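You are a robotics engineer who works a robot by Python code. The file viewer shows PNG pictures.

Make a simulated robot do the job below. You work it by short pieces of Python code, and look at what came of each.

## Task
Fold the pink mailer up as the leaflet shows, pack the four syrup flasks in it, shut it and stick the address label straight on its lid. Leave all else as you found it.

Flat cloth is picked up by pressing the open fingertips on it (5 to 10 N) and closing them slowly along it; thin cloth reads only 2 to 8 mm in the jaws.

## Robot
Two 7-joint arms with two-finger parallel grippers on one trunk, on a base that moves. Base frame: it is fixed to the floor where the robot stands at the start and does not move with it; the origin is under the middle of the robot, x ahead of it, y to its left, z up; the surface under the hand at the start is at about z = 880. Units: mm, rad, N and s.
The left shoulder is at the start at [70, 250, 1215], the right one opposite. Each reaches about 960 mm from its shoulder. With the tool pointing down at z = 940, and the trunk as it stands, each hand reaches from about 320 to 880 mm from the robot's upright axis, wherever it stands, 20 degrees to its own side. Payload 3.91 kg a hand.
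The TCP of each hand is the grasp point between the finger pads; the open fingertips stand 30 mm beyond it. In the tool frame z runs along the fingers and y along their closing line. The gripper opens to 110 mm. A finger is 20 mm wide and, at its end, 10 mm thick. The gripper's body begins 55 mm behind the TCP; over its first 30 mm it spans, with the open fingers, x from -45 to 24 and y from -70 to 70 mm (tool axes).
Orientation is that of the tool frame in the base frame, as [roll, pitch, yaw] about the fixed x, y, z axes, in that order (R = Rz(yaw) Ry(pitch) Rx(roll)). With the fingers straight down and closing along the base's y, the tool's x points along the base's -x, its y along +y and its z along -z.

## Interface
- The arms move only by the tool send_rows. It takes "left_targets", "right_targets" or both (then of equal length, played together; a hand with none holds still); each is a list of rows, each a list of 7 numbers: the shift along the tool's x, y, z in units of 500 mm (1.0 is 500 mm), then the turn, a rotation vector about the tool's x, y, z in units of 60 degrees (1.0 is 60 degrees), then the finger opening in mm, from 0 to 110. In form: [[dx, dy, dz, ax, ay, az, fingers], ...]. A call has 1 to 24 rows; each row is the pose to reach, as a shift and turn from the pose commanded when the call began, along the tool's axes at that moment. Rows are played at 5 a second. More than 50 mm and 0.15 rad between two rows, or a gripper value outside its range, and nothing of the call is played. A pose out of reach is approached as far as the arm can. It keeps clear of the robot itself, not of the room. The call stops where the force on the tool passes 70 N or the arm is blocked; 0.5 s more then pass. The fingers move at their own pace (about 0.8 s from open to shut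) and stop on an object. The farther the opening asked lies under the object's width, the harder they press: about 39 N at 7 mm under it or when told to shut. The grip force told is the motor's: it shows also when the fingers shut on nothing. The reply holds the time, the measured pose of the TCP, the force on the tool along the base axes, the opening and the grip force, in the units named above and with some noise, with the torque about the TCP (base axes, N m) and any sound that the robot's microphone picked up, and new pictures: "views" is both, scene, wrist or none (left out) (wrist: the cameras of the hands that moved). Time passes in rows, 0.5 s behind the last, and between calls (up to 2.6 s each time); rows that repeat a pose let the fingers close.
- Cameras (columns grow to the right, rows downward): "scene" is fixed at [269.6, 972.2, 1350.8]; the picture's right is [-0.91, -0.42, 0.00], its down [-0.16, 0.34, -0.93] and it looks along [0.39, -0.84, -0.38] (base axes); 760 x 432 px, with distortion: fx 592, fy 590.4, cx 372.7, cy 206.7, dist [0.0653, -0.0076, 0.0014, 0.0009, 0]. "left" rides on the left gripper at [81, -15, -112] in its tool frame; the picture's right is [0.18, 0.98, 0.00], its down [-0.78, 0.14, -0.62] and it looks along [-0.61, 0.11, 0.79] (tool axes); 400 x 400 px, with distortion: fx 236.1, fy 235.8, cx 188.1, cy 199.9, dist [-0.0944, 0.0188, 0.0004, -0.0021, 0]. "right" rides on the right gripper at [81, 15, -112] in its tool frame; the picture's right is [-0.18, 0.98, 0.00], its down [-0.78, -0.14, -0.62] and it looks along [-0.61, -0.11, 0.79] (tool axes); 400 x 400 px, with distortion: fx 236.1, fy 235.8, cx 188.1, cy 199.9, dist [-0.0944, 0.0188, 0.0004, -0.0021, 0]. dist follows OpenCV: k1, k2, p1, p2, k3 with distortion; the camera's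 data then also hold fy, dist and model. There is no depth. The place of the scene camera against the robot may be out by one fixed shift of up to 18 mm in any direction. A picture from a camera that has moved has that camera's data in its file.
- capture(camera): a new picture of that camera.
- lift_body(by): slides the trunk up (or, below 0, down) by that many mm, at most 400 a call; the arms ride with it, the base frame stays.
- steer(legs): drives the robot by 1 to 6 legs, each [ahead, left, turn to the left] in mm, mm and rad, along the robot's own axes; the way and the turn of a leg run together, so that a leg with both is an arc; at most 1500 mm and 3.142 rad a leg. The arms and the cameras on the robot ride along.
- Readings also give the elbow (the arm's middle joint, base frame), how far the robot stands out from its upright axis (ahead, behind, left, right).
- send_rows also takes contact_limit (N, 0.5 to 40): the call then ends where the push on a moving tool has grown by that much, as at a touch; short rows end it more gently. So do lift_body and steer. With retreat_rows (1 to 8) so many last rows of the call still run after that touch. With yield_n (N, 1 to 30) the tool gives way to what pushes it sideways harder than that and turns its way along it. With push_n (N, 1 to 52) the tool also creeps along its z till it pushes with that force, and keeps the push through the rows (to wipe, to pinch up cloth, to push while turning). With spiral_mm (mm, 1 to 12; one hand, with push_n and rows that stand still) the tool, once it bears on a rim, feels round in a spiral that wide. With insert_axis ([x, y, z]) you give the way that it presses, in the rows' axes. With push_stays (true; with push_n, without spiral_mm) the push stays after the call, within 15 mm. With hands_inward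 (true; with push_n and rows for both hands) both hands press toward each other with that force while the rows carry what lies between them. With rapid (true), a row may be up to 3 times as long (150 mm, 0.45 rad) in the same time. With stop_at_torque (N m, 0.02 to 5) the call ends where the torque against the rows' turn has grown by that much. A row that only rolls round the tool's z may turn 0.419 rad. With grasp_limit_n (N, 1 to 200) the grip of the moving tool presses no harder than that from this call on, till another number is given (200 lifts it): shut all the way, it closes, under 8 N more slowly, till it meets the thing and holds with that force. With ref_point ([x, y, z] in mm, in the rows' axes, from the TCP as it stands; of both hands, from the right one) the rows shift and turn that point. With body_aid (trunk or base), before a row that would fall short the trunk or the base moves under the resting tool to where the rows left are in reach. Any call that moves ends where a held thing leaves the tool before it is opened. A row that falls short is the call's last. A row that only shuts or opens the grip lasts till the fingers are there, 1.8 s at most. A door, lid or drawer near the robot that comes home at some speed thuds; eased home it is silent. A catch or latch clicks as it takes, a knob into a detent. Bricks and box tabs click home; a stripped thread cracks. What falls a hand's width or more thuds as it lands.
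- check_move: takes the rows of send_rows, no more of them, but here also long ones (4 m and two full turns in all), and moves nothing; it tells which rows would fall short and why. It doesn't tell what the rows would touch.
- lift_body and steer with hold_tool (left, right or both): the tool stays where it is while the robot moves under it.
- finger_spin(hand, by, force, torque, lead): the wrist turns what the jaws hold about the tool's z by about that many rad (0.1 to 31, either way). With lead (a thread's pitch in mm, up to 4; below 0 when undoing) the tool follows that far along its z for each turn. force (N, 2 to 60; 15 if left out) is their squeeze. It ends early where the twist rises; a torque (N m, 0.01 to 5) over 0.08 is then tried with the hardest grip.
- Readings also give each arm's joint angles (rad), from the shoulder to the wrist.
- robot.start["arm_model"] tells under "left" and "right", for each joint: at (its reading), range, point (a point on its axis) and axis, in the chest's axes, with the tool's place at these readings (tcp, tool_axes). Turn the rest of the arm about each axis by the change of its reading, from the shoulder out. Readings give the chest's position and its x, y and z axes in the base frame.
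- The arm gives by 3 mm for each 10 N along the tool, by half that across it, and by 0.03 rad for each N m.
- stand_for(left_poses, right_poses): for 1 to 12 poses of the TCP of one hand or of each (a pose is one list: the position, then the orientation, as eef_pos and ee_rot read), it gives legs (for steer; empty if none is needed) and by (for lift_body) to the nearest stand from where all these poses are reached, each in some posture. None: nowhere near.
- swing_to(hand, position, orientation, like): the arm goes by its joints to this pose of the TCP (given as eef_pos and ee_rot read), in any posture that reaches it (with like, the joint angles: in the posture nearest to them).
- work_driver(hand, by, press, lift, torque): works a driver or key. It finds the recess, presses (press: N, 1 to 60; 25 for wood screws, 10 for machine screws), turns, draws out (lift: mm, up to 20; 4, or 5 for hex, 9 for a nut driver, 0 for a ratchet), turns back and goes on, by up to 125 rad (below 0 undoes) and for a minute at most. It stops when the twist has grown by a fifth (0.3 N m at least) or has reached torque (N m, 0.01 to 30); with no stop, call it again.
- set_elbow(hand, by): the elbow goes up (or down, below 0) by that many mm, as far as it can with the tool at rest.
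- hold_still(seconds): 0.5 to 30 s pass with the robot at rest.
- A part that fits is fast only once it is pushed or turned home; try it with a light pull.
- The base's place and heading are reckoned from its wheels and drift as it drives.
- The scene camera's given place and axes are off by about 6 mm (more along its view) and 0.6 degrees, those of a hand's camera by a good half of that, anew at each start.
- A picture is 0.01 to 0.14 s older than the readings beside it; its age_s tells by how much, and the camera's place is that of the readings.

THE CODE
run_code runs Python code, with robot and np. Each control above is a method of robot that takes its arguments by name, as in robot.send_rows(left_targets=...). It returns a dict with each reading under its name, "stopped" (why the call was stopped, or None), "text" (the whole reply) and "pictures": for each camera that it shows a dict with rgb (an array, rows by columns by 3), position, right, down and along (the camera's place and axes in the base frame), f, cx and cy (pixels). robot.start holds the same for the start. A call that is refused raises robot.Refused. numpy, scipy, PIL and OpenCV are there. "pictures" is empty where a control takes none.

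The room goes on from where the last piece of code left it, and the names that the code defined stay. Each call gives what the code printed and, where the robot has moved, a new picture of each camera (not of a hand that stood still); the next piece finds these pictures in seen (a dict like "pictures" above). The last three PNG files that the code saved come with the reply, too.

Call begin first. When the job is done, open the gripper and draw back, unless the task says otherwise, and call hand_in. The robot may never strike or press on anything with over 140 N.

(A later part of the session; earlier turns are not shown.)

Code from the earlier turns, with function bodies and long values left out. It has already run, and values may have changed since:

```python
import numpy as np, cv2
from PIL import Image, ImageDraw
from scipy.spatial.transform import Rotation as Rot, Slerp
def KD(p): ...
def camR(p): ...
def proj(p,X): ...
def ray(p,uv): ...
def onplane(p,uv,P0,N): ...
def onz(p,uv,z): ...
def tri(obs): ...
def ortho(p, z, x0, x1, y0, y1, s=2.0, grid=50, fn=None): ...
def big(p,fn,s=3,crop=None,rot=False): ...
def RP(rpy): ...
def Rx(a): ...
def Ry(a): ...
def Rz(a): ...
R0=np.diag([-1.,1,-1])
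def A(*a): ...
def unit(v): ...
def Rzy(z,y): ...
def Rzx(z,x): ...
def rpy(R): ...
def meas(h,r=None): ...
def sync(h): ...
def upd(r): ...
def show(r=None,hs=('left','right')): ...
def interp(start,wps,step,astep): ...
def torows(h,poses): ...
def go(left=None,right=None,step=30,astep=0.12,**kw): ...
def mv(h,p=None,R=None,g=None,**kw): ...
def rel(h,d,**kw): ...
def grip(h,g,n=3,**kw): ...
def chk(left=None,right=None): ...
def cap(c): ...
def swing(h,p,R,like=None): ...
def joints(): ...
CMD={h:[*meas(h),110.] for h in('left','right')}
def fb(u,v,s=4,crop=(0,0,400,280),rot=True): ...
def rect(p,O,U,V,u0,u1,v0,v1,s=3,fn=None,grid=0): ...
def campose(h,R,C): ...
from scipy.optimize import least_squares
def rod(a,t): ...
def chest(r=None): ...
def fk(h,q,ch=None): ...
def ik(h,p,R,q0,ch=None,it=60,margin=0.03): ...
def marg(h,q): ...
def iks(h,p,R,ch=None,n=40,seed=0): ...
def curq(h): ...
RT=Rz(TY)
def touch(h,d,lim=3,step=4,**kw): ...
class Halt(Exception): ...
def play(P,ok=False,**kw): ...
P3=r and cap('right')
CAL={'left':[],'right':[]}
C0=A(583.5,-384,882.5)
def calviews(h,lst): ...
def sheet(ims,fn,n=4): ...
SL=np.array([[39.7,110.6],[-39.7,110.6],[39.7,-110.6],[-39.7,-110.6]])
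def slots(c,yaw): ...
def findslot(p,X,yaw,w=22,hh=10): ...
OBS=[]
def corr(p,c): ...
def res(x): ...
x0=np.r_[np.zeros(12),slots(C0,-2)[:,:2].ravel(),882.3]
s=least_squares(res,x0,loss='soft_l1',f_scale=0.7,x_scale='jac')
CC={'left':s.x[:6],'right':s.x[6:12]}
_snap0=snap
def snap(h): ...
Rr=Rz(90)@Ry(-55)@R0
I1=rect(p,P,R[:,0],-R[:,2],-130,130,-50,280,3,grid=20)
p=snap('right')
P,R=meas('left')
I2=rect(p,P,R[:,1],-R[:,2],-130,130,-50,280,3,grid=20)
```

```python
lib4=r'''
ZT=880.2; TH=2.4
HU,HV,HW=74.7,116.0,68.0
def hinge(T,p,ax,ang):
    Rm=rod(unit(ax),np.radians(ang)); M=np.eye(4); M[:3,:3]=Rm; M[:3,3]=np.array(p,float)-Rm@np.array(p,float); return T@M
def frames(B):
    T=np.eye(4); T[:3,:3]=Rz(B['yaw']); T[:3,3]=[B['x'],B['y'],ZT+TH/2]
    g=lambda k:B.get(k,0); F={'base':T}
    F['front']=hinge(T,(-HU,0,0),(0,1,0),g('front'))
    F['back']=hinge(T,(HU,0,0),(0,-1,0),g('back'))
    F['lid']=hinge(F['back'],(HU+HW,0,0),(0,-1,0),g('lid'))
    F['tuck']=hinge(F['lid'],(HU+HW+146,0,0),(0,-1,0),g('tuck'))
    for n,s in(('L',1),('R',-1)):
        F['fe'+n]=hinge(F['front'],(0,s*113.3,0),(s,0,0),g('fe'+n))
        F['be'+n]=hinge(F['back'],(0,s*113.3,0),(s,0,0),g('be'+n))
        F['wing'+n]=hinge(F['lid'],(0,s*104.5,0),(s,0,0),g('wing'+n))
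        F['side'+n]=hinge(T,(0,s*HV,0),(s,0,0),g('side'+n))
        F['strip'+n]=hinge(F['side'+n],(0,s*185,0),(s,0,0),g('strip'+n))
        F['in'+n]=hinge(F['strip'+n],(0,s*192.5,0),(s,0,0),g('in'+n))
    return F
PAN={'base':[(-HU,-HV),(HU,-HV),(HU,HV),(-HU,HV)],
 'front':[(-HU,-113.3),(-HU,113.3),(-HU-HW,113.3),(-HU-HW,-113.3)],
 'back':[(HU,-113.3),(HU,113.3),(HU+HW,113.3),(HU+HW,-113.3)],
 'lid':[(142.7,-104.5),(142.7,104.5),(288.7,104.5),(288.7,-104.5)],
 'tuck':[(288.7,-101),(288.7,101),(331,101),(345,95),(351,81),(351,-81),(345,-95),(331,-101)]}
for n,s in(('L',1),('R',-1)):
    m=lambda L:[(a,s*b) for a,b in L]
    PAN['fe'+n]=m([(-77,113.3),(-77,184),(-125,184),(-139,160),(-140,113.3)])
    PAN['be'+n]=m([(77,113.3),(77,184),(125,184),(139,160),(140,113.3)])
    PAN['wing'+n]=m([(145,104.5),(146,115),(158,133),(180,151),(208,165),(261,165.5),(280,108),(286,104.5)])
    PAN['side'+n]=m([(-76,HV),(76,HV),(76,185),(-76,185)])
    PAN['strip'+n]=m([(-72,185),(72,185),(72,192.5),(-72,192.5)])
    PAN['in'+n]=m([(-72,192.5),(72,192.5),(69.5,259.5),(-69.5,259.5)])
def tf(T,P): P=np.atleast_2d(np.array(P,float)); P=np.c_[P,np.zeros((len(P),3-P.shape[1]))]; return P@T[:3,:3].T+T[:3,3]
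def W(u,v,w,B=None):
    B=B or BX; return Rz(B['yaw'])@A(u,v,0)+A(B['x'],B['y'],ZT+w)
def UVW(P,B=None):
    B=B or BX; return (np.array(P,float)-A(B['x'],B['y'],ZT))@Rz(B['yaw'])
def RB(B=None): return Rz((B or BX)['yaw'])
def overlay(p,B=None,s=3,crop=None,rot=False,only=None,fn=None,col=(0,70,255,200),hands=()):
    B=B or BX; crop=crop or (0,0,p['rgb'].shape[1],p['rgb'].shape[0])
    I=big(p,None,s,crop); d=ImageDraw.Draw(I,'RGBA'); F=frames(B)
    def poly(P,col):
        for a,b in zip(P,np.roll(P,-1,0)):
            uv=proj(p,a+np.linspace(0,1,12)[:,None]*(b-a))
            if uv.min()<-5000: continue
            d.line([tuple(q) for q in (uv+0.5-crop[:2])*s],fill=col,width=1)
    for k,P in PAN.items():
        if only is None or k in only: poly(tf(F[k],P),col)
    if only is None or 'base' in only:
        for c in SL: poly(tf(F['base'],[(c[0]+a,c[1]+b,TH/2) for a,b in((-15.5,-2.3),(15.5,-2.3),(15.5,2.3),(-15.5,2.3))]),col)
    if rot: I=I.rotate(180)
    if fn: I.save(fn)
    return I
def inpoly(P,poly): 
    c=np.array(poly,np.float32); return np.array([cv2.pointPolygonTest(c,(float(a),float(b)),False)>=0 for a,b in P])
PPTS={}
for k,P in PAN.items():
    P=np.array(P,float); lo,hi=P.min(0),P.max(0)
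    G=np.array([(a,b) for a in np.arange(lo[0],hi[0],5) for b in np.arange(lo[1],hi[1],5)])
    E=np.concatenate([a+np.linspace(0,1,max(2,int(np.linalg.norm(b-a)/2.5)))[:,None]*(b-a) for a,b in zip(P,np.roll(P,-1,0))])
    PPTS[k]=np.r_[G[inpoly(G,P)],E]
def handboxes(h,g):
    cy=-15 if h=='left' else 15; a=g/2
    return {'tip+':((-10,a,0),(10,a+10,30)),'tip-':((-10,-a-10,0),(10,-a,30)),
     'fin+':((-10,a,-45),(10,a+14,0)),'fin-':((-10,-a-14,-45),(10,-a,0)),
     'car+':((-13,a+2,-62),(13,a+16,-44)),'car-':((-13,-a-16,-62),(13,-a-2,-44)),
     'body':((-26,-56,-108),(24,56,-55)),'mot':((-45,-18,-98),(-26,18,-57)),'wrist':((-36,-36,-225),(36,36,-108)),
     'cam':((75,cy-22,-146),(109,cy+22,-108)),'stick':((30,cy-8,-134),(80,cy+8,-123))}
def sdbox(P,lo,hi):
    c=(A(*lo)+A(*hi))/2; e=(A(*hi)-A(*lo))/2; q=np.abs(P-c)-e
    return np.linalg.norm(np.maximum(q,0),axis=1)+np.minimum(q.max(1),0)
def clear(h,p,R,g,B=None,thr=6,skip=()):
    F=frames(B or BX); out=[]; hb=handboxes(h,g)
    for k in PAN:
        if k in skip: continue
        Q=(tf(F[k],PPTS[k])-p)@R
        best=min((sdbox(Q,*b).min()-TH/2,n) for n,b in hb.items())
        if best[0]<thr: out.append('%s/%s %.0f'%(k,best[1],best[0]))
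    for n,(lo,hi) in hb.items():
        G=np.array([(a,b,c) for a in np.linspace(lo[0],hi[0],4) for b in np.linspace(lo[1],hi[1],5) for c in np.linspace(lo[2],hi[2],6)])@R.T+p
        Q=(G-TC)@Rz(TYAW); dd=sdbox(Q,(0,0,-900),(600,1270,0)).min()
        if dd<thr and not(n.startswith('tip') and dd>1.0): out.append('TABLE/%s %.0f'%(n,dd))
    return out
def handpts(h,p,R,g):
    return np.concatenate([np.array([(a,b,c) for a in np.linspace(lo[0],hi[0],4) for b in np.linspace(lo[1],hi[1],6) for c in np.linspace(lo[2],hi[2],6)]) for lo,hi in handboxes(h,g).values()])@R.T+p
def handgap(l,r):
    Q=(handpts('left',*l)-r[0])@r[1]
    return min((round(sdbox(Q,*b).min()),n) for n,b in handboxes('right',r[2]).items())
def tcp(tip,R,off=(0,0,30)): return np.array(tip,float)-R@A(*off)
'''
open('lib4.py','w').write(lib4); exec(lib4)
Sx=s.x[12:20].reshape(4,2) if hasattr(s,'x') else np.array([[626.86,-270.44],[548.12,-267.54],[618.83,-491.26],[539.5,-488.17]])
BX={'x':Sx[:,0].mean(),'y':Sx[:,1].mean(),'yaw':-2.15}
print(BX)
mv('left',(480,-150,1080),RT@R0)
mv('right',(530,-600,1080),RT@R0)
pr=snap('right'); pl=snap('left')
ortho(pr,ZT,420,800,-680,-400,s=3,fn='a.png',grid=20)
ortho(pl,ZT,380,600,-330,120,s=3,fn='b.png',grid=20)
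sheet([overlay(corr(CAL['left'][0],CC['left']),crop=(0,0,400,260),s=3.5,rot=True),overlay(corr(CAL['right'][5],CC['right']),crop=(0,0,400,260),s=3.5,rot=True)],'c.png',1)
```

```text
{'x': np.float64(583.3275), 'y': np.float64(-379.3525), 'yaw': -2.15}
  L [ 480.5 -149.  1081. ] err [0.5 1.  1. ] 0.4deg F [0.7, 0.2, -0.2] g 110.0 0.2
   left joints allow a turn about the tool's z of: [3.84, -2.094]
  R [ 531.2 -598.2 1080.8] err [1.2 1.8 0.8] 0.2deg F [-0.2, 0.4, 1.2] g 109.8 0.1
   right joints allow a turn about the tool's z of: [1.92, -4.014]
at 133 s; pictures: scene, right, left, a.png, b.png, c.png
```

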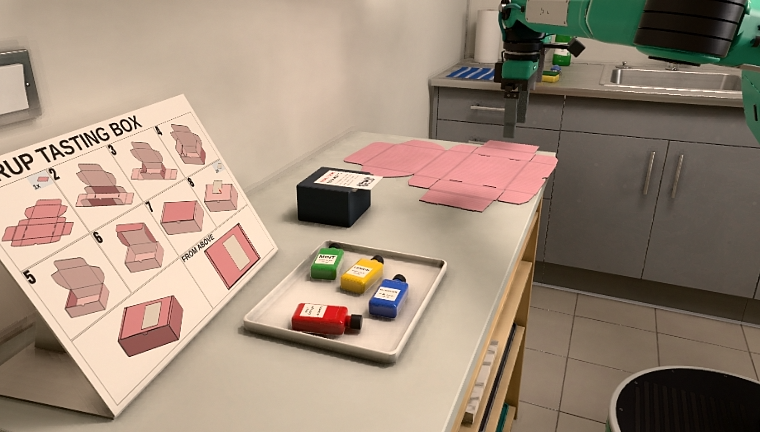

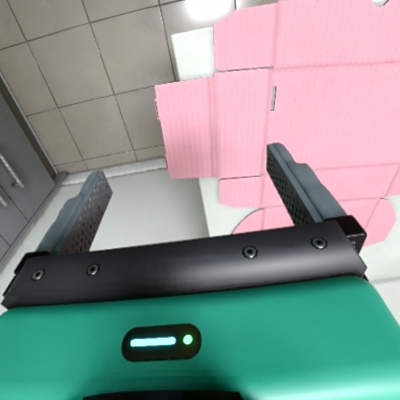

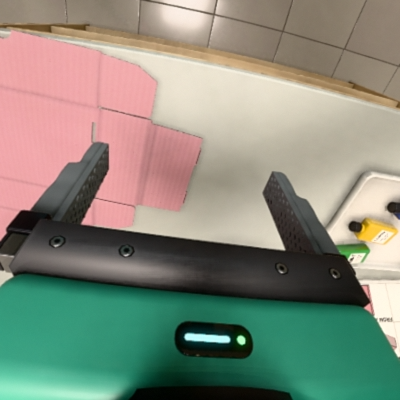

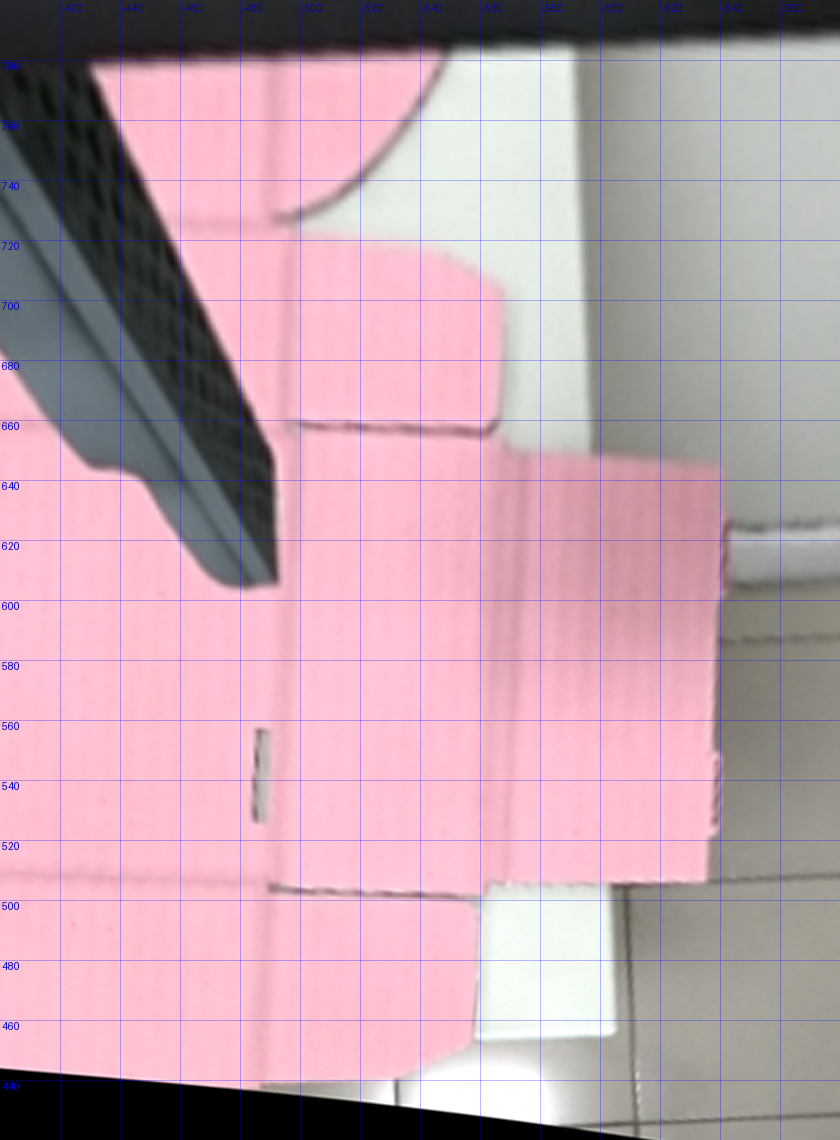

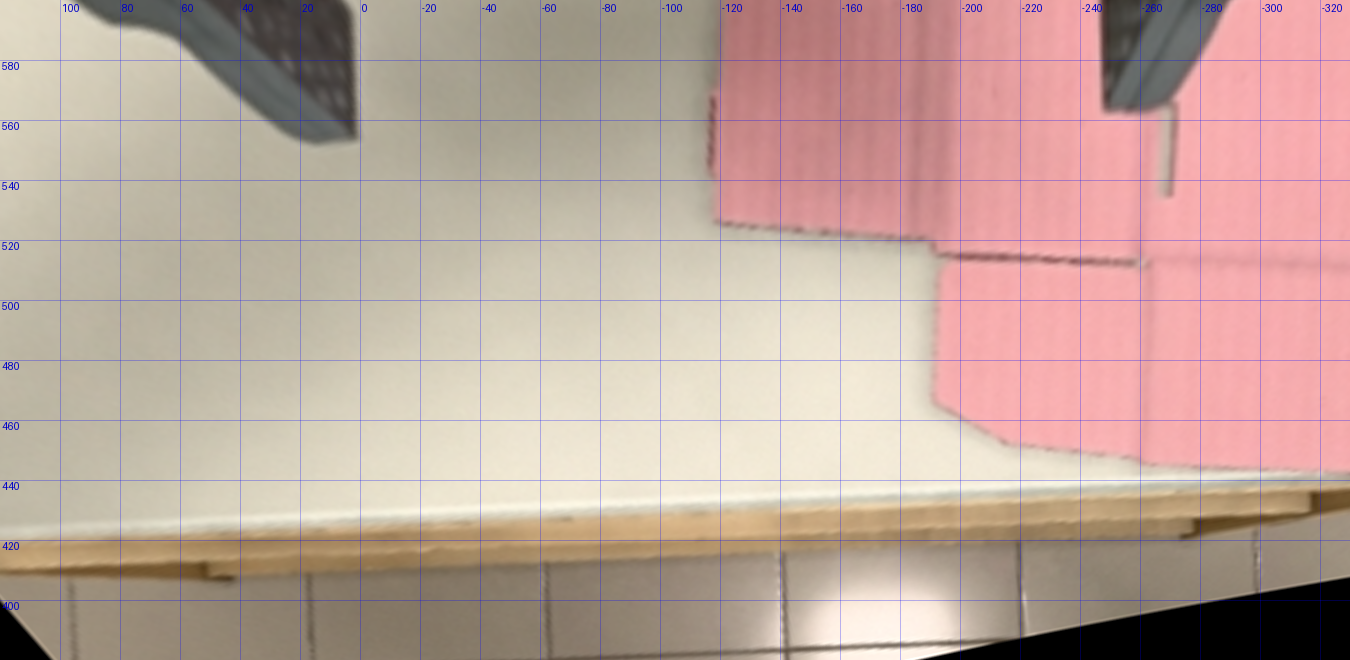

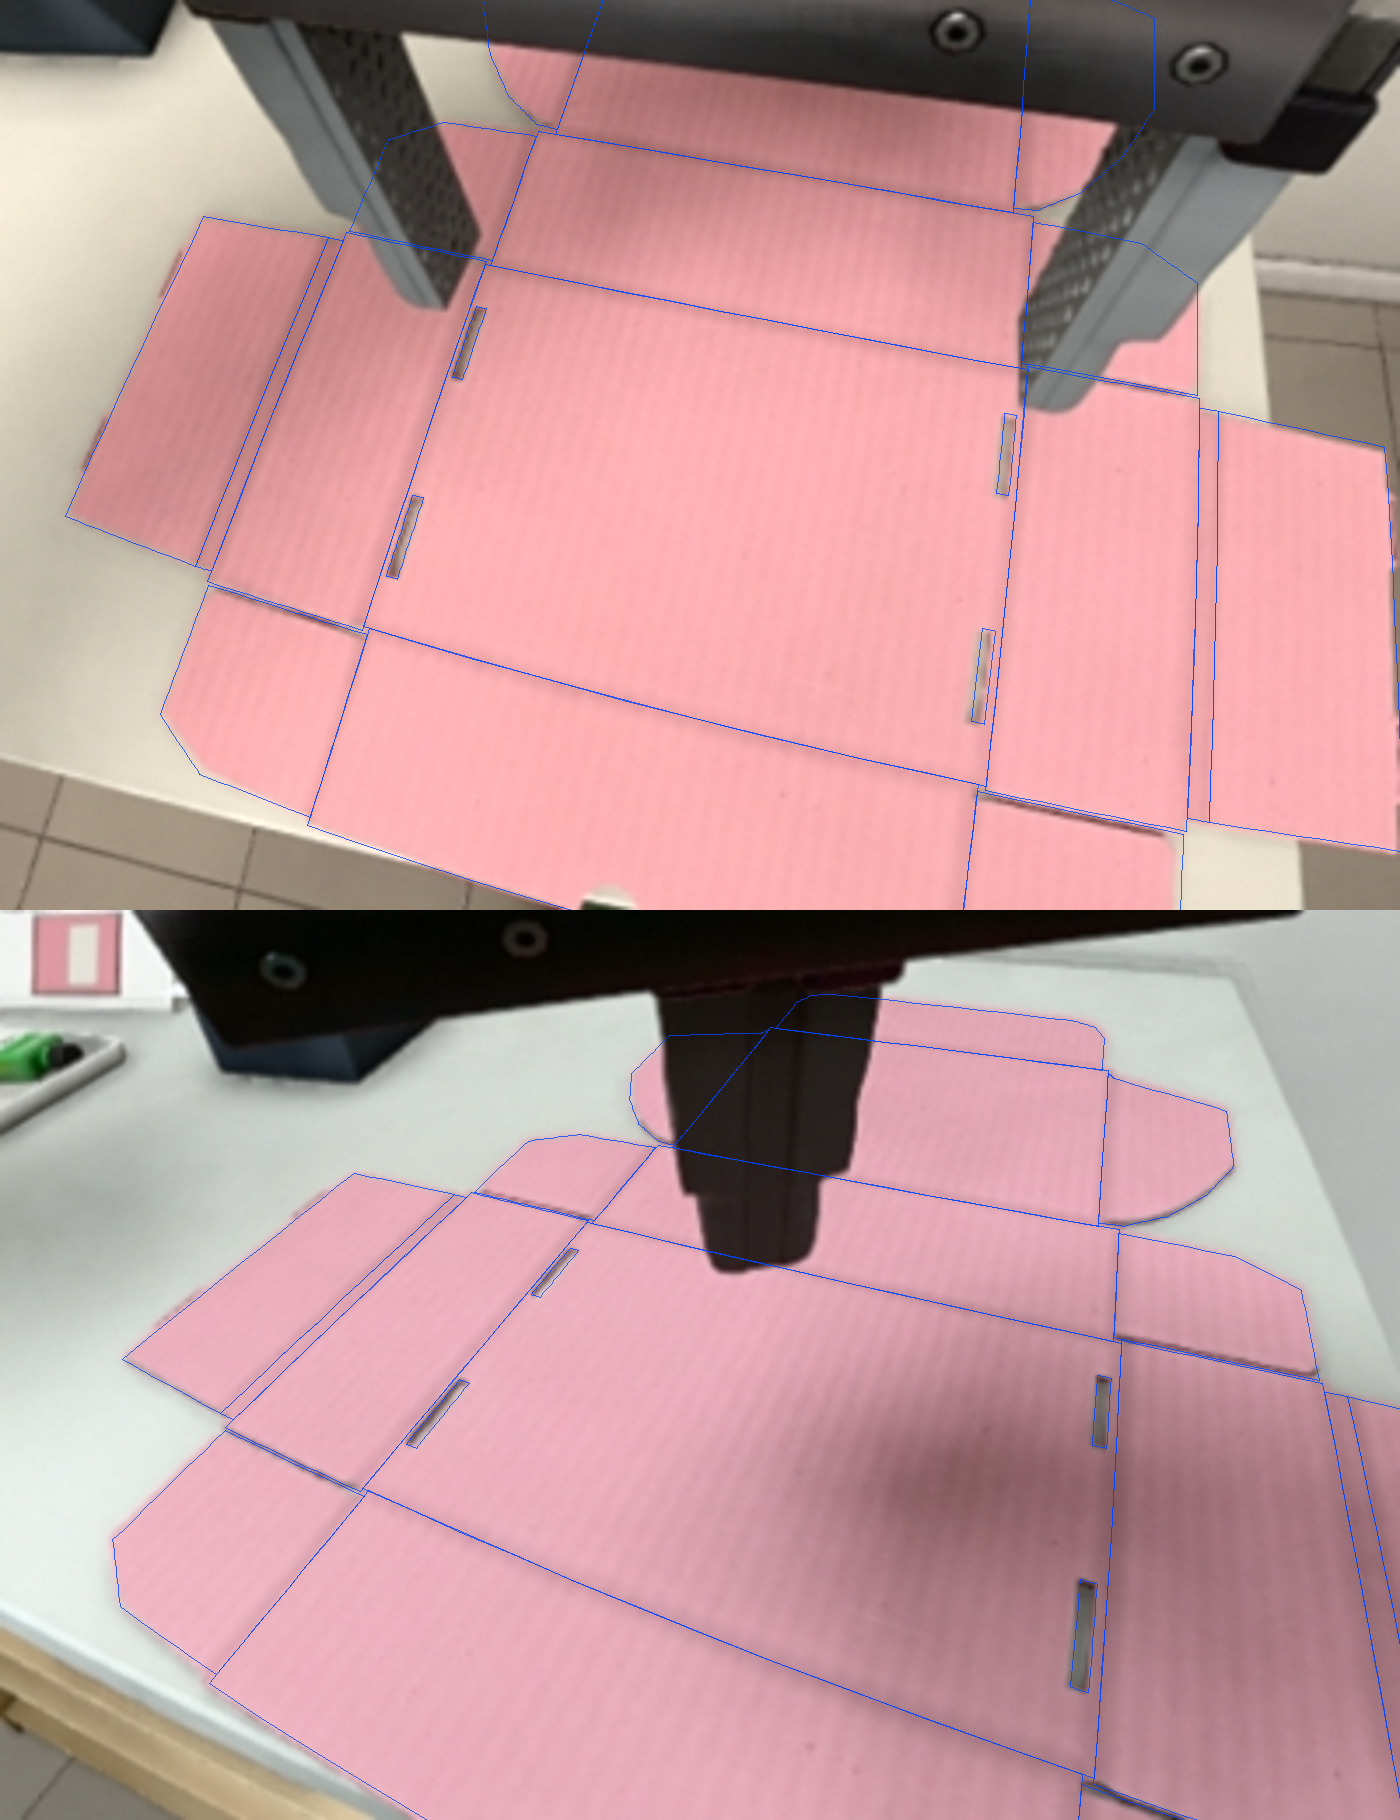

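```python
TC=A(455,-605,ZT); TYAW=2.45; RT=Rz(TYAW)
def TW(U,V,w=0): return TC+RT@A(U,V,w)
def boxat(U,V,dy=0):
    c=TW(U,V); return {'x':c[0],'y':c[1],'yaw':TYAW+dy}
mv('right',(470,-780,1080),RT@R0,quiet=True)
go(left=[(W(0,0,100),RB()@R0,110),(W(0,0,42),None,None)])
r=touch('left',(0,0,-16),lim=3)
B2=boxat(100,133)
r=go(left=[(None,None,None)]*3,push_n=10)
z=CMD['left'][0][2]
tgt=W(0,0,0,B2); tgt[2]=z
r=go(left=[(tgt,RB(B2)@R0,None,14),(None,None,None),(None,None,None)],push_n=10)
print(r['text'])
p=snap('left'); BX.update(B2); overlay(p,fn='a.png',crop=(0,0,400,270),s=3.5,rot=True)
```

```text
L [ 580.6 -378.8  920.4] err [-2.73  0.55 -1.8 ] 0.3deg F [-0.1, 0.0, 1.2] g 110.0 0.1
   left joints allow a turn about the tool's z of: [4.014, -1.92]
  L [ 582.  -378.8  913. ] err [-1.33  0.55  6.8 ] 0.3deg F [-0.3, -0.1, 0.1] g 110.0 0.0
  STOP stopped in row 4 (left hand): the force on the tool changed by as much as was asked; the commanded pose now lies on the row's line, as far along as the tool got
   left joints allow a turn about the tool's z of: [4.014, -1.92] | stopped in row 4 (left hand): the force on the tool changed by as much as was asked; the commanded pose now lies on the row's line, as far along as the tool got
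  L [ 582.2 -378.8  912.8] err [ 0.2  0.  -0.2] 0.1deg F [-1.0, 2.0, 10.5] g 109.9 0.1
   left joints allow a turn about the tool's z of: [4.014, -1.92]
  L [ 549.4 -468.6  914. ] err [ 0.18 -0.75  1.2 ] 0.3deg F [0.9, 3.9, 8.9] g 110.0 0.1
   left joints allow a turn about the tool's z of: [4.189, -1.745]
time_s: 143.3
left_eef_pos: [549.4, -468.6, 914.0]
left_ee_rot: [3.141, 0.002, -3.104]
left_ft_force: [0.9, 3.9, 8.9]
left_mean force: [1.94, 2.74, 10.15]
left_moment: [0.03, -0.02, 0.0]
left_grip_width: 110.0
left_finger_force: 0.1
left_joint angles: [1.515, 0.126, -1.789, 1.358, 1.56, -1.337, 1.236]
left_elbow: [395.4, -139.6, 1191.0]
right_eef_pos: [470.3, -781.0, 1080.1]
right_ee_rot: [3.136, -0.001, -3.101]
right_ft_force: [-1.1, 0.2, 0.8]
right_mean force: [0.28, 0.27, 0.09]
right_moment: [0.0, 0.03, 0.01]
right_grip_width: 109.8
right_finger_force: 0.1
right_joint angles: [1.894, 1.166, -1.812, 1.965, 1.709, -1.573, 0.784]
right_elbow: [198.9, -1038.0, 1266.7]
left joints allow a turn about the tool's z of: [4.189, -1.745]
trunk travel left (down, up): [-652.0, 288.0]
robot x, y, heading: [-63.8, -437.4, 0.042]
stands out: [658.0, 290.0, 355.0, 689.0]
chest position: [-56.9, -438.7, 1216.4]
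chest axes: [[0.9992, 0.0397, -0.0034], [-0.0397, 0.9992, 0.0012], [0.0034, -0.0011, 1.0]]
at 144 s; pictures: scene, right, left, a.png
```

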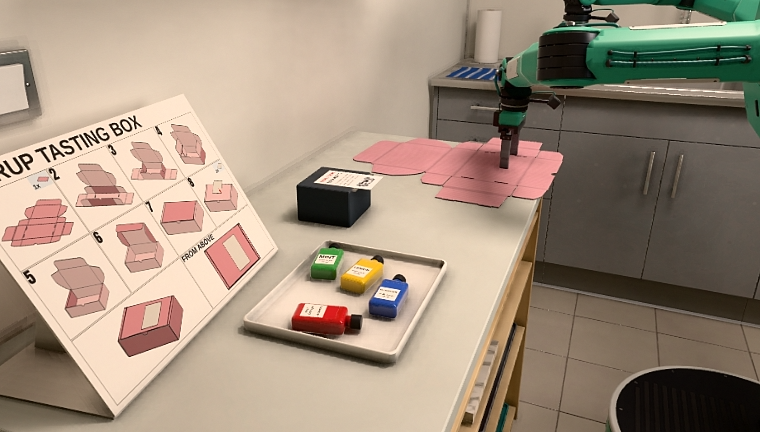

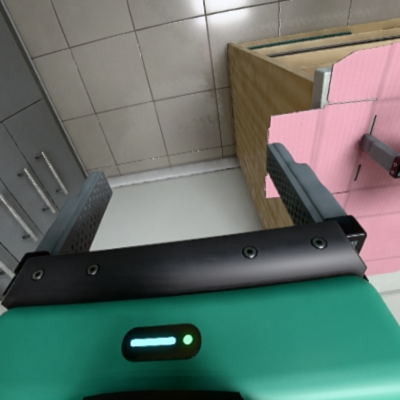

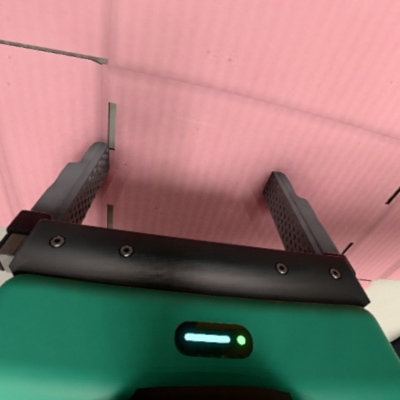

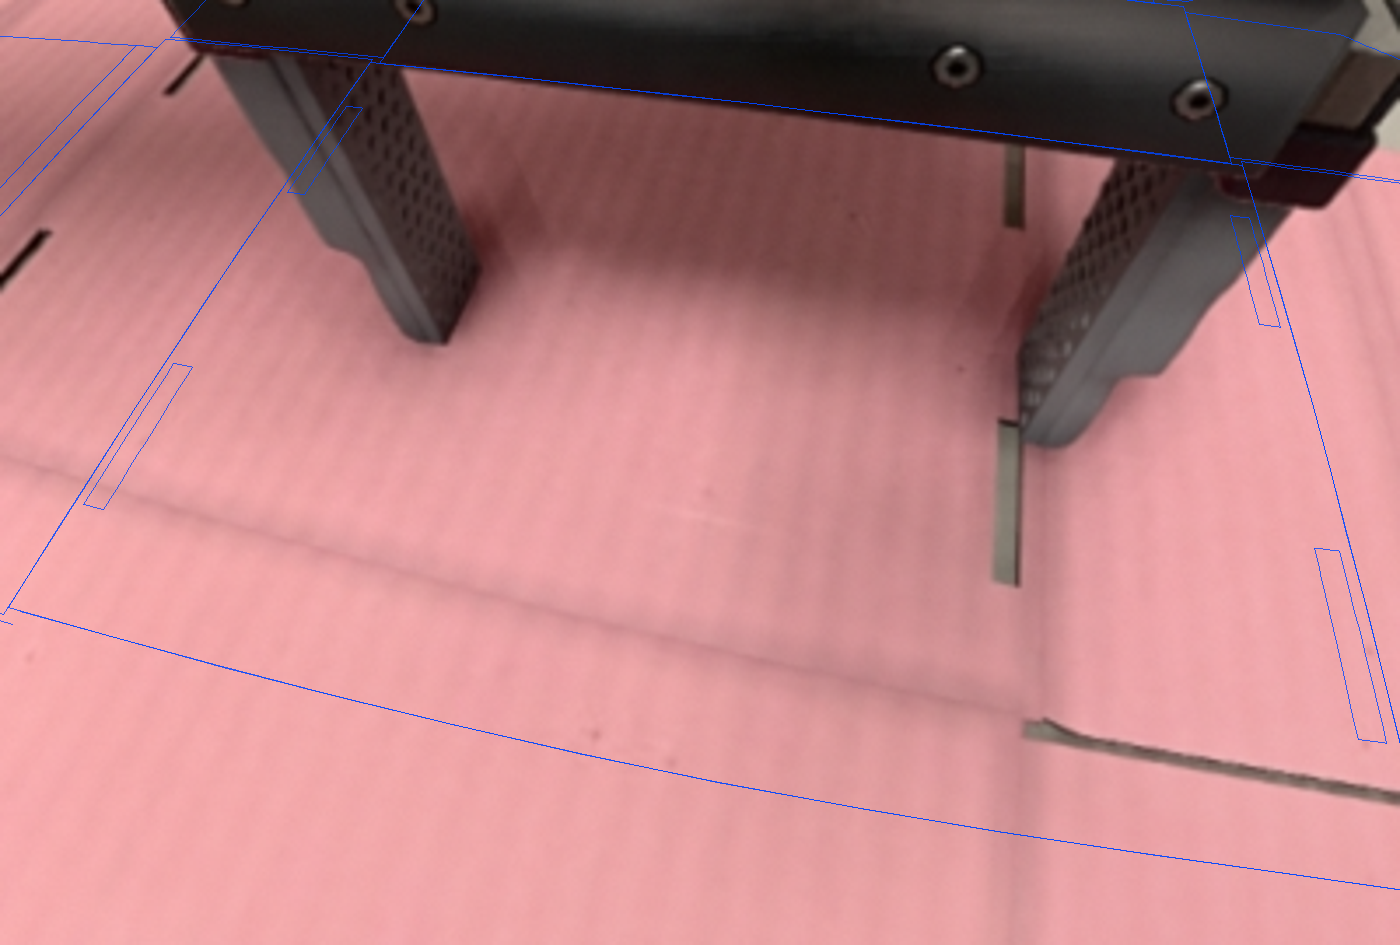

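```python
def locate(ps,guess=None,rng=45,upd_=True):
    B=dict(guess or BX); obs=[]
    for p in ps:
        Rr=RB(B); O=W(0,0,TH,B); sc_=3
        I=np.array(rect(p,O,Rr[:,0],Rr[:,1],-60-rng,60+rng,-120-rng,120+rng,sc_)).astype(float)
        red=(I[...,0]-I[...,1])/(I[...,0]+15); bg=cv2.medianBlur(np.clip(red*400,0,255).astype(np.uint8),45)/400
        m=((red<bg*0.6)&(bg>0.13)).astype(np.uint8)
        n,lab,st,ce=cv2.connectedComponentsWithStats(m)
        for k in range(1,n):
            x,y,w_,h_,ar=st[k]
            if 26*sc_<w_<36*sc_ and h_<11*sc_ and ar>50*sc_*sc_:
                uv=A(-60-rng+ce[k][0]/sc_,120+rng-ce[k][1]/sc_); obs.append(uv)
    obs=np.array(obs); best=None
    for o in obs:
        for s_ in SL:
            d=o-s_
            if np.abs(d).max()>rng: continue
            pr=[(np.argmin(np.linalg.norm(SL+d-q,axis=1)),q) for q in obs if np.linalg.norm(SL+d-q,axis=1).min()<18]
            sc=(len(pr),-np.linalg.norm(d))
            if best is None or sc>best[0]: best=(sc,pr)
    if best is None: print('no slots',obs); return None
    pr=best[1]; a=np.array([SL[k] for k,q in pr]); b=np.array([q for k,q in pr])
    if len(set(k for k,q in pr))>1:
        a0=a-a.mean(0);b0=b-b.mean(0); th=np.degrees(np.arctan2((a0[:,0]*b0[:,1]-a0[:,1]*b0[:,0]).sum(),(a0*b0).sum()))
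    else: th=0
    t=b.mean(0)-Rz(th)[:2,:2]@a.mean(0); e=np.linalg.norm(a@Rz(th)[:2,:2].T+t-b,axis=1)
    c=W(t[0],t[1],0,B); B.update(x=c[0],y=c[1],yaw=B['yaw']+th)
    print('slots',[k for k,q in pr],'res',e,'shift',t,round(th,2),'-> %.1f %.1f yaw %.2f'%(B['x'],B['y'],B['yaw']),'table UV',((c-TC)@RT)[:2])
    if upd_: BX.update(x=B['x'],y=B['y'],yaw=B['yaw'])
    return B
rel('left',(0,0,30),quiet=True)
mv('left',(560,-410,1020),RT@R0,quiet=True)
p=snap('left'); BX.update(x=568,y=-415,yaw=0); locate([p]); overlay(p,fn='a.png',crop=(0,0,400,270),s=3.5,rot=True)
```

```text
slots [np.int64(1), np.int64(3), np.int64(2)] res [1.62 1.16 0.56] shift [1.42 1.96] 0.11 -> 569.4 -413.0 yaw 0.11 table UV [122.52 186.9 ]
at 146 s; pictures: scene, left, a.png
```

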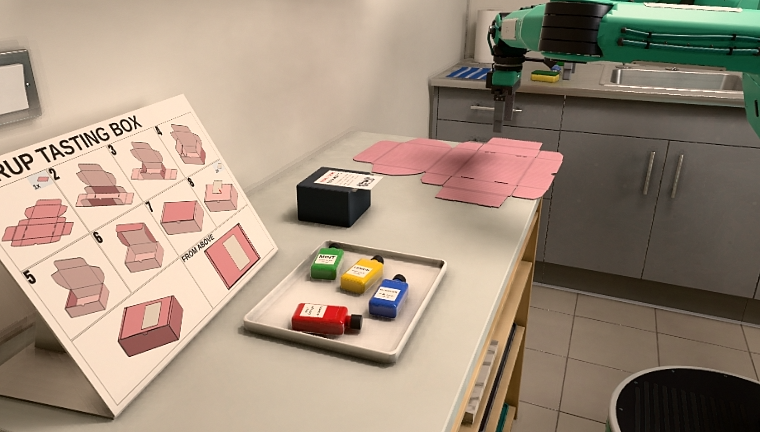

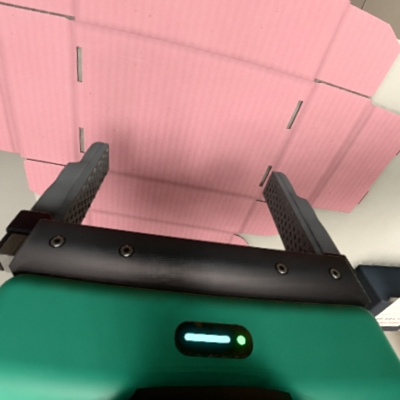

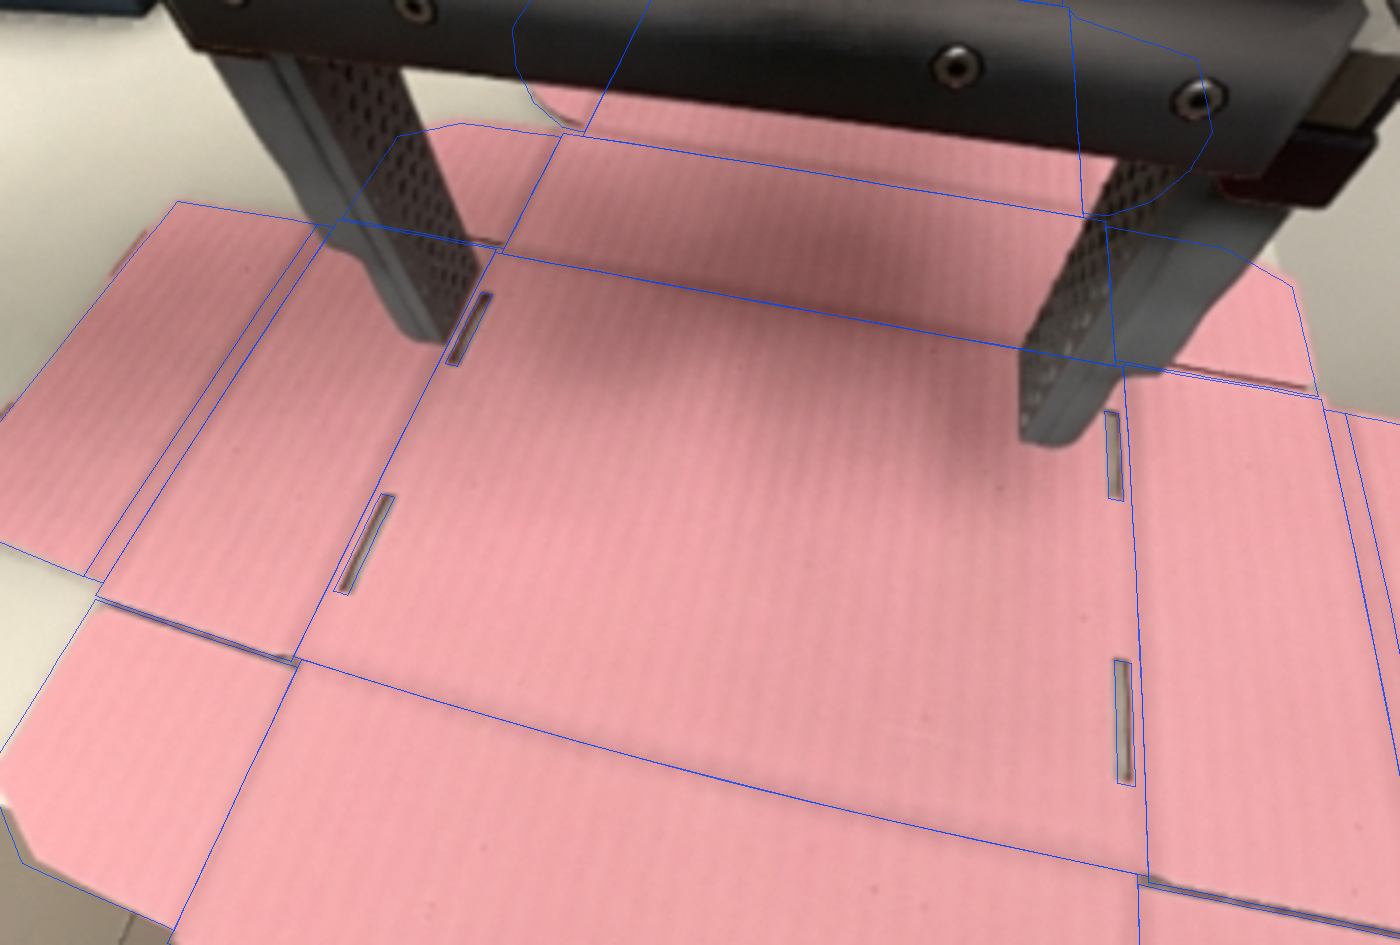

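```python
go(left=[(W(10,40,60),RB()@R0,80),(W(10,40,40),None,None)],quiet=True)
r=touch('left',(0,0,-14),lim=3,quiet=True)
r=rel('left',(0,0,-4),step=2)
d=W(0,0,0,B2)-W(0,0,0); print(d)
r=go(left=[(CMD['left'][0]+d,Rz(2)@CMD['left'][1],None,20)])
rel('left',(0,0,30),quiet=True)
mv('left',(545,-440,1020),RT@R0,110,quiet=True)
p=snap('left'); BX.update(x=558,y=-445,yaw=1.5); locate([p]); overlay(p,fn='a.png',crop=(0,0,400,270),s=3.5,rot=True)
```

```text
L [ 578.6 -373.3  912.2] err [-0.74 -0.28  6.  ] 0.4deg F [-0.1, 0.5, 0.7] g 79.8 0.0
  STOP stopped in row 3 (left hand): the force on the tool changed by as much as was asked; the commanded pose now lies on the row's line, as far along as the tool got
   left joints allow a turn about the tool's z of: [4.014, -1.92] | stopped in row 3 (left hand): the force on the tool changed by as much as was asked; the commanded pose now lies on the row's line, as far along as the tool got
  L [ 578.7 -373.4  912.1] err [ 0.1 -0.1  3.9] 0.2deg F [1.0, -0.6, 7.8] g 79.8 0.4
   left joints allow a turn about the tool's z of: [4.014, -1.92]
[-20.19 -54.81   0.  ]
  L [ 558.5 -426.1  912.1] err [0.09 2.01 3.9 ] 0.6deg F [2.3, 4.2, 11.9] g 79.7 0.0
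   left joints allow a turn about the tool's z of: [4.189, -1.745]
slots [np.int64(1), np.int64(3)] res [1.18 1.18] shift [2.25 8.82] -0.07 -> 560.0 -436.1 yaw 1.43 table UV [112.14 164.23]
at 156 s; pictures: scene, left, a.png
```

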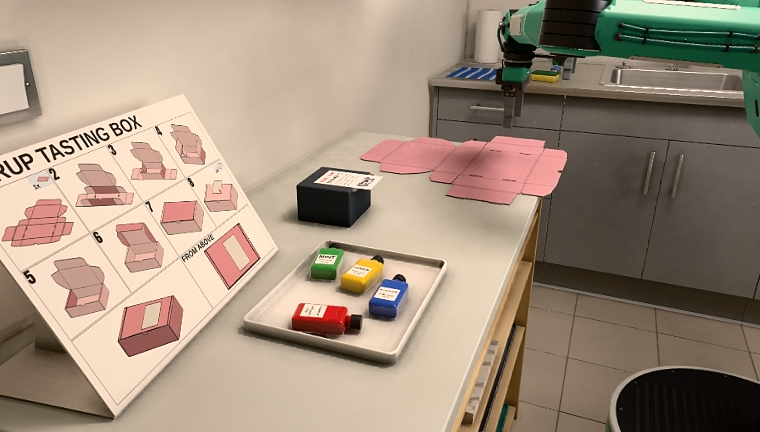

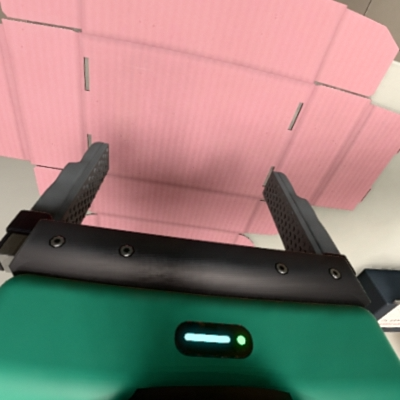

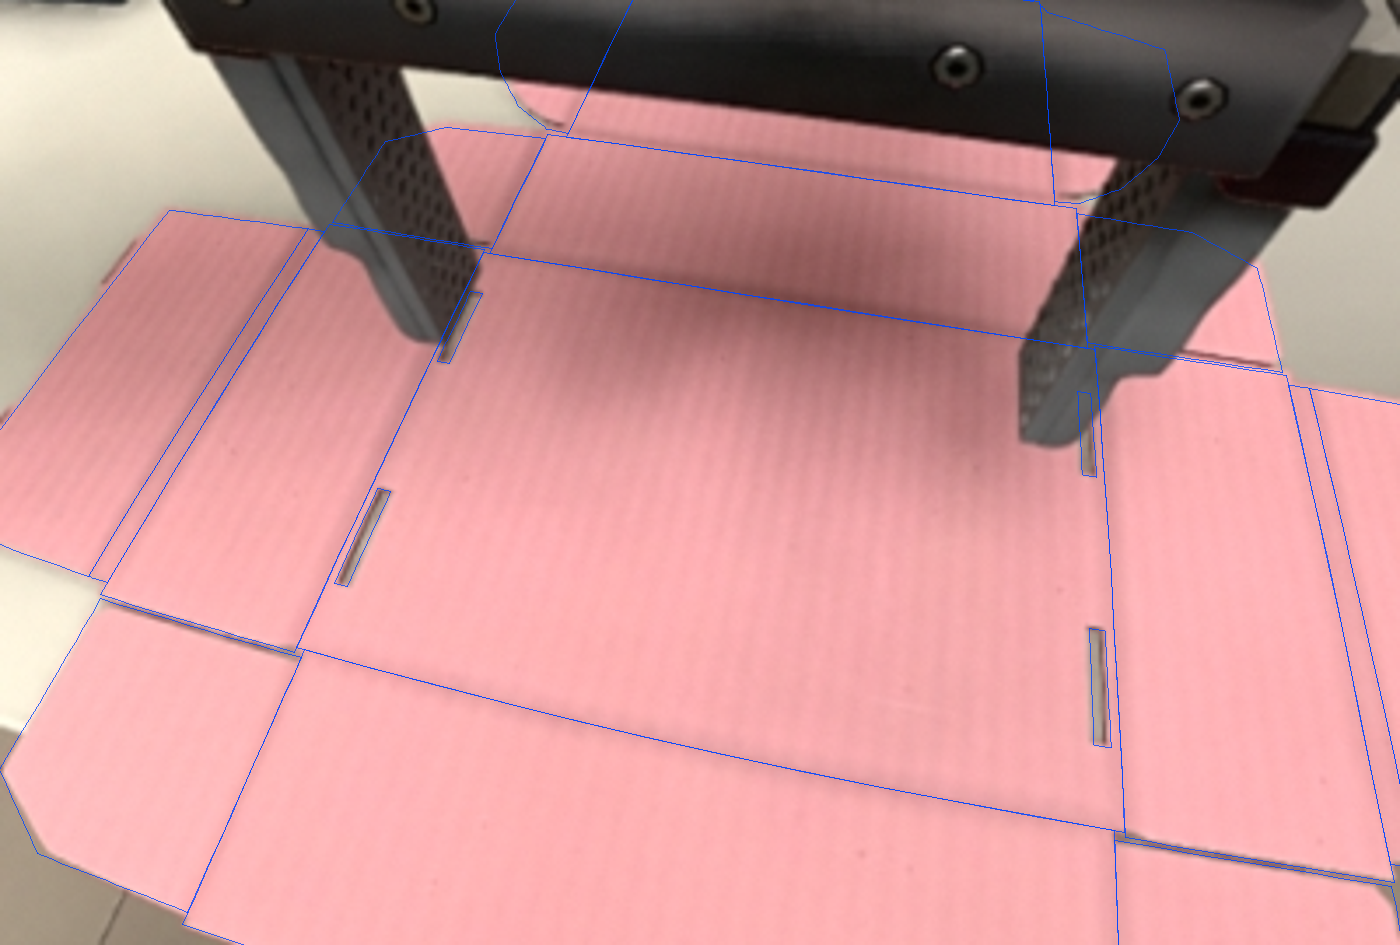

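```python
go(left=[(W(15,48,60),RB()@R0,80),(W(15,48,40),None,None)],quiet=True)
r=touch('left',(0,0,-14),lim=3,quiet=True)
r=rel('left',(0,0,-4),step=2,quiet=True)
d=(W(0,0,0,B2)-W(0,0,0))/0.42; print(d)
r=go(left=[(CMD['left'][0]+d,Rz(1.5)@CMD['left'][1],None,20)])
rel('left',(0,0,30),quiet=True)
mv('left',(525,-470,1040),RT@R0,110,quiet=True)
p=snap('left'); BX.update(B2); locate([p]); overlay(p,fn='a.png',crop=(0,0,400,270),s=3.5,rot=True)
def backpose(th,vt,r=125,phi=None):
    if phi is None: phi=np.interp(th,[12,50],[35,0])
    t=np.radians(th); er=A(np.cos(t),0,np.sin(t)); ev=A(0,1,0); f=np.radians(phi)
    z=ev*np.cos(f)+er*np.sin(f); x=er*np.cos(f)-ev*np.sin(f)
    R=RB()@Rzx(z,x); tip=W(*(A(HU,vt,TH/2)+er*r))
    return tcp(tip,R),R
def follow(h,poses,q=None,ch=None,every=1):
    q=curq(h) if q is None else q
    for i,(p,R) in enumerate(poses):
        q,e=ik(h,np.array(p,float),R,q,ch)
        if i%every==0 or i==len(poses)-1: print(i,'OK ' if e<2e-3 else 'BAD %.3f'%e,q,'m %.2f'%marg(h,q),fk(h,q,ch)[2][3])
    return q
for th in(0,45,90,120):
    o=iks('right',*backpose(th,-140 if th==0 else -88),n=40)
    print(th,backpose(th,-88)[0])
    for m,q,e in o[:4]: print('   ',round(m,2),q,e)
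```

```text
L [ 574.3 -386.1  913.4] err [0.48 1.67 7.2 ] 0.3deg F [1.0, -0.2, -0.4] g 80.1 0.0
  STOP stopped in row 4 (left hand): the force on the tool changed by as much as was asked; the commanded pose now lies on the row's line, as far along as the tool got
   left joints allow a turn about the tool's z of: [4.014, -1.92] | stopped in row 4 (left hand): the force on the tool changed by as much as was asked; the commanded pose now lies on the row's line, as far along as the tool got
[-25.71 -75.52   0.  ]
  L [ 548.  -462.1  913.2] err [-0.59 -0.48  3.8 ] 0.2deg F [-0.5, 5.2, 11.5] g 79.7 0.1
   left joints allow a turn about the tool's z of: [4.189, -1.745]
slots [np.int64(1), np.int64(3)] res [1.34 1.34] shift [-1.95 -0.78] 1.02 -> 547.3 -468.7 yaw 3.47 table UV [ 98.05 132.22]
0 [ 736.28 -570.03  881.4 ]
    0.86 [ 0.99  0.59 -1.37  0.9   0.17  0.76 -0.61] [ 316.93 -883.72 1032.47]
    0.86 [ 0.86  0.55 -1.04  0.9  -0.23  0.77 -0.42] [ 298.9  -871.62  995.94]
    0.86 [ 0.85  0.55 -1.03  0.9  -0.23  0.77 -0.42] [ 298.63 -871.31  995.33]
    0.86 [ 0.83  0.54 -0.98  0.9  -0.3   0.77 -0.39] [ 295.75 -867.88  989.08]
45 [ 715.54 -576.62  968.09]
    0.57 [ 1.28  0.43 -1.82  0.61  0.29  1.4  -1.23] [ 381.84 -821.49 1107.01]
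    0.57 [ 1.29  0.42 -1.85  0.61  0.32  1.4  -1.24] [ 382.88 -820.78 1109.56]
    0.57 [ 1.05  0.39 -0.96  0.61 -0.5   1.42 -0.99] [ 357.49 -810.07 1038.69]
    0.57 [ 1.16  0.43 -1.41  0.61 -0.09  1.38 -1.11] [ 369.16 -823.05 1073.57]
90 [ 629.02 -581.97 1006.4 ]
    0.87 [ 1.29  0.73 -1.66  1.19  0.06  1.13 -1.94] [ 328.43 -928.94 1129.37]
    0.87 [ 1.19  0.73 -1.48  1.19 -0.09  1.14 -1.85] [ 319.65 -929.18 1103.84]
    0.85 [ 1.06  0.71 -1.24  1.19 -0.28  1.16 -1.74] [ 308.65 -923.65 1069.39]
    0.75 [ 0.84  0.6  -0.78  1.19 -0.67  1.26 -1.53] [ 290.2  -892.02 1003.1 ]
120 [ 566.63 -585.75  989.65]
    0.8 [ 0.85  0.8  -1.03  1.43 -0.43  1.08 -2.2 ] [ 256.13 -953.64 1032.3 ]
    0.79 [ 0.63  0.65 -0.61  1.43 -0.78  1.22 -1.98] [ 234.52 -911.32  963.47]
    0.76 [ 0.6   0.61 -0.54  1.43 -0.84  1.25 -1.95] [ 231.58 -900.85  952.34]
    0.58 [ 0.51  0.43 -0.25  1.43 -1.1   1.43 -1.82] [ 222.8  -841.56  908.4 ]
at 166 s; pictures: scene, left, a.png
```

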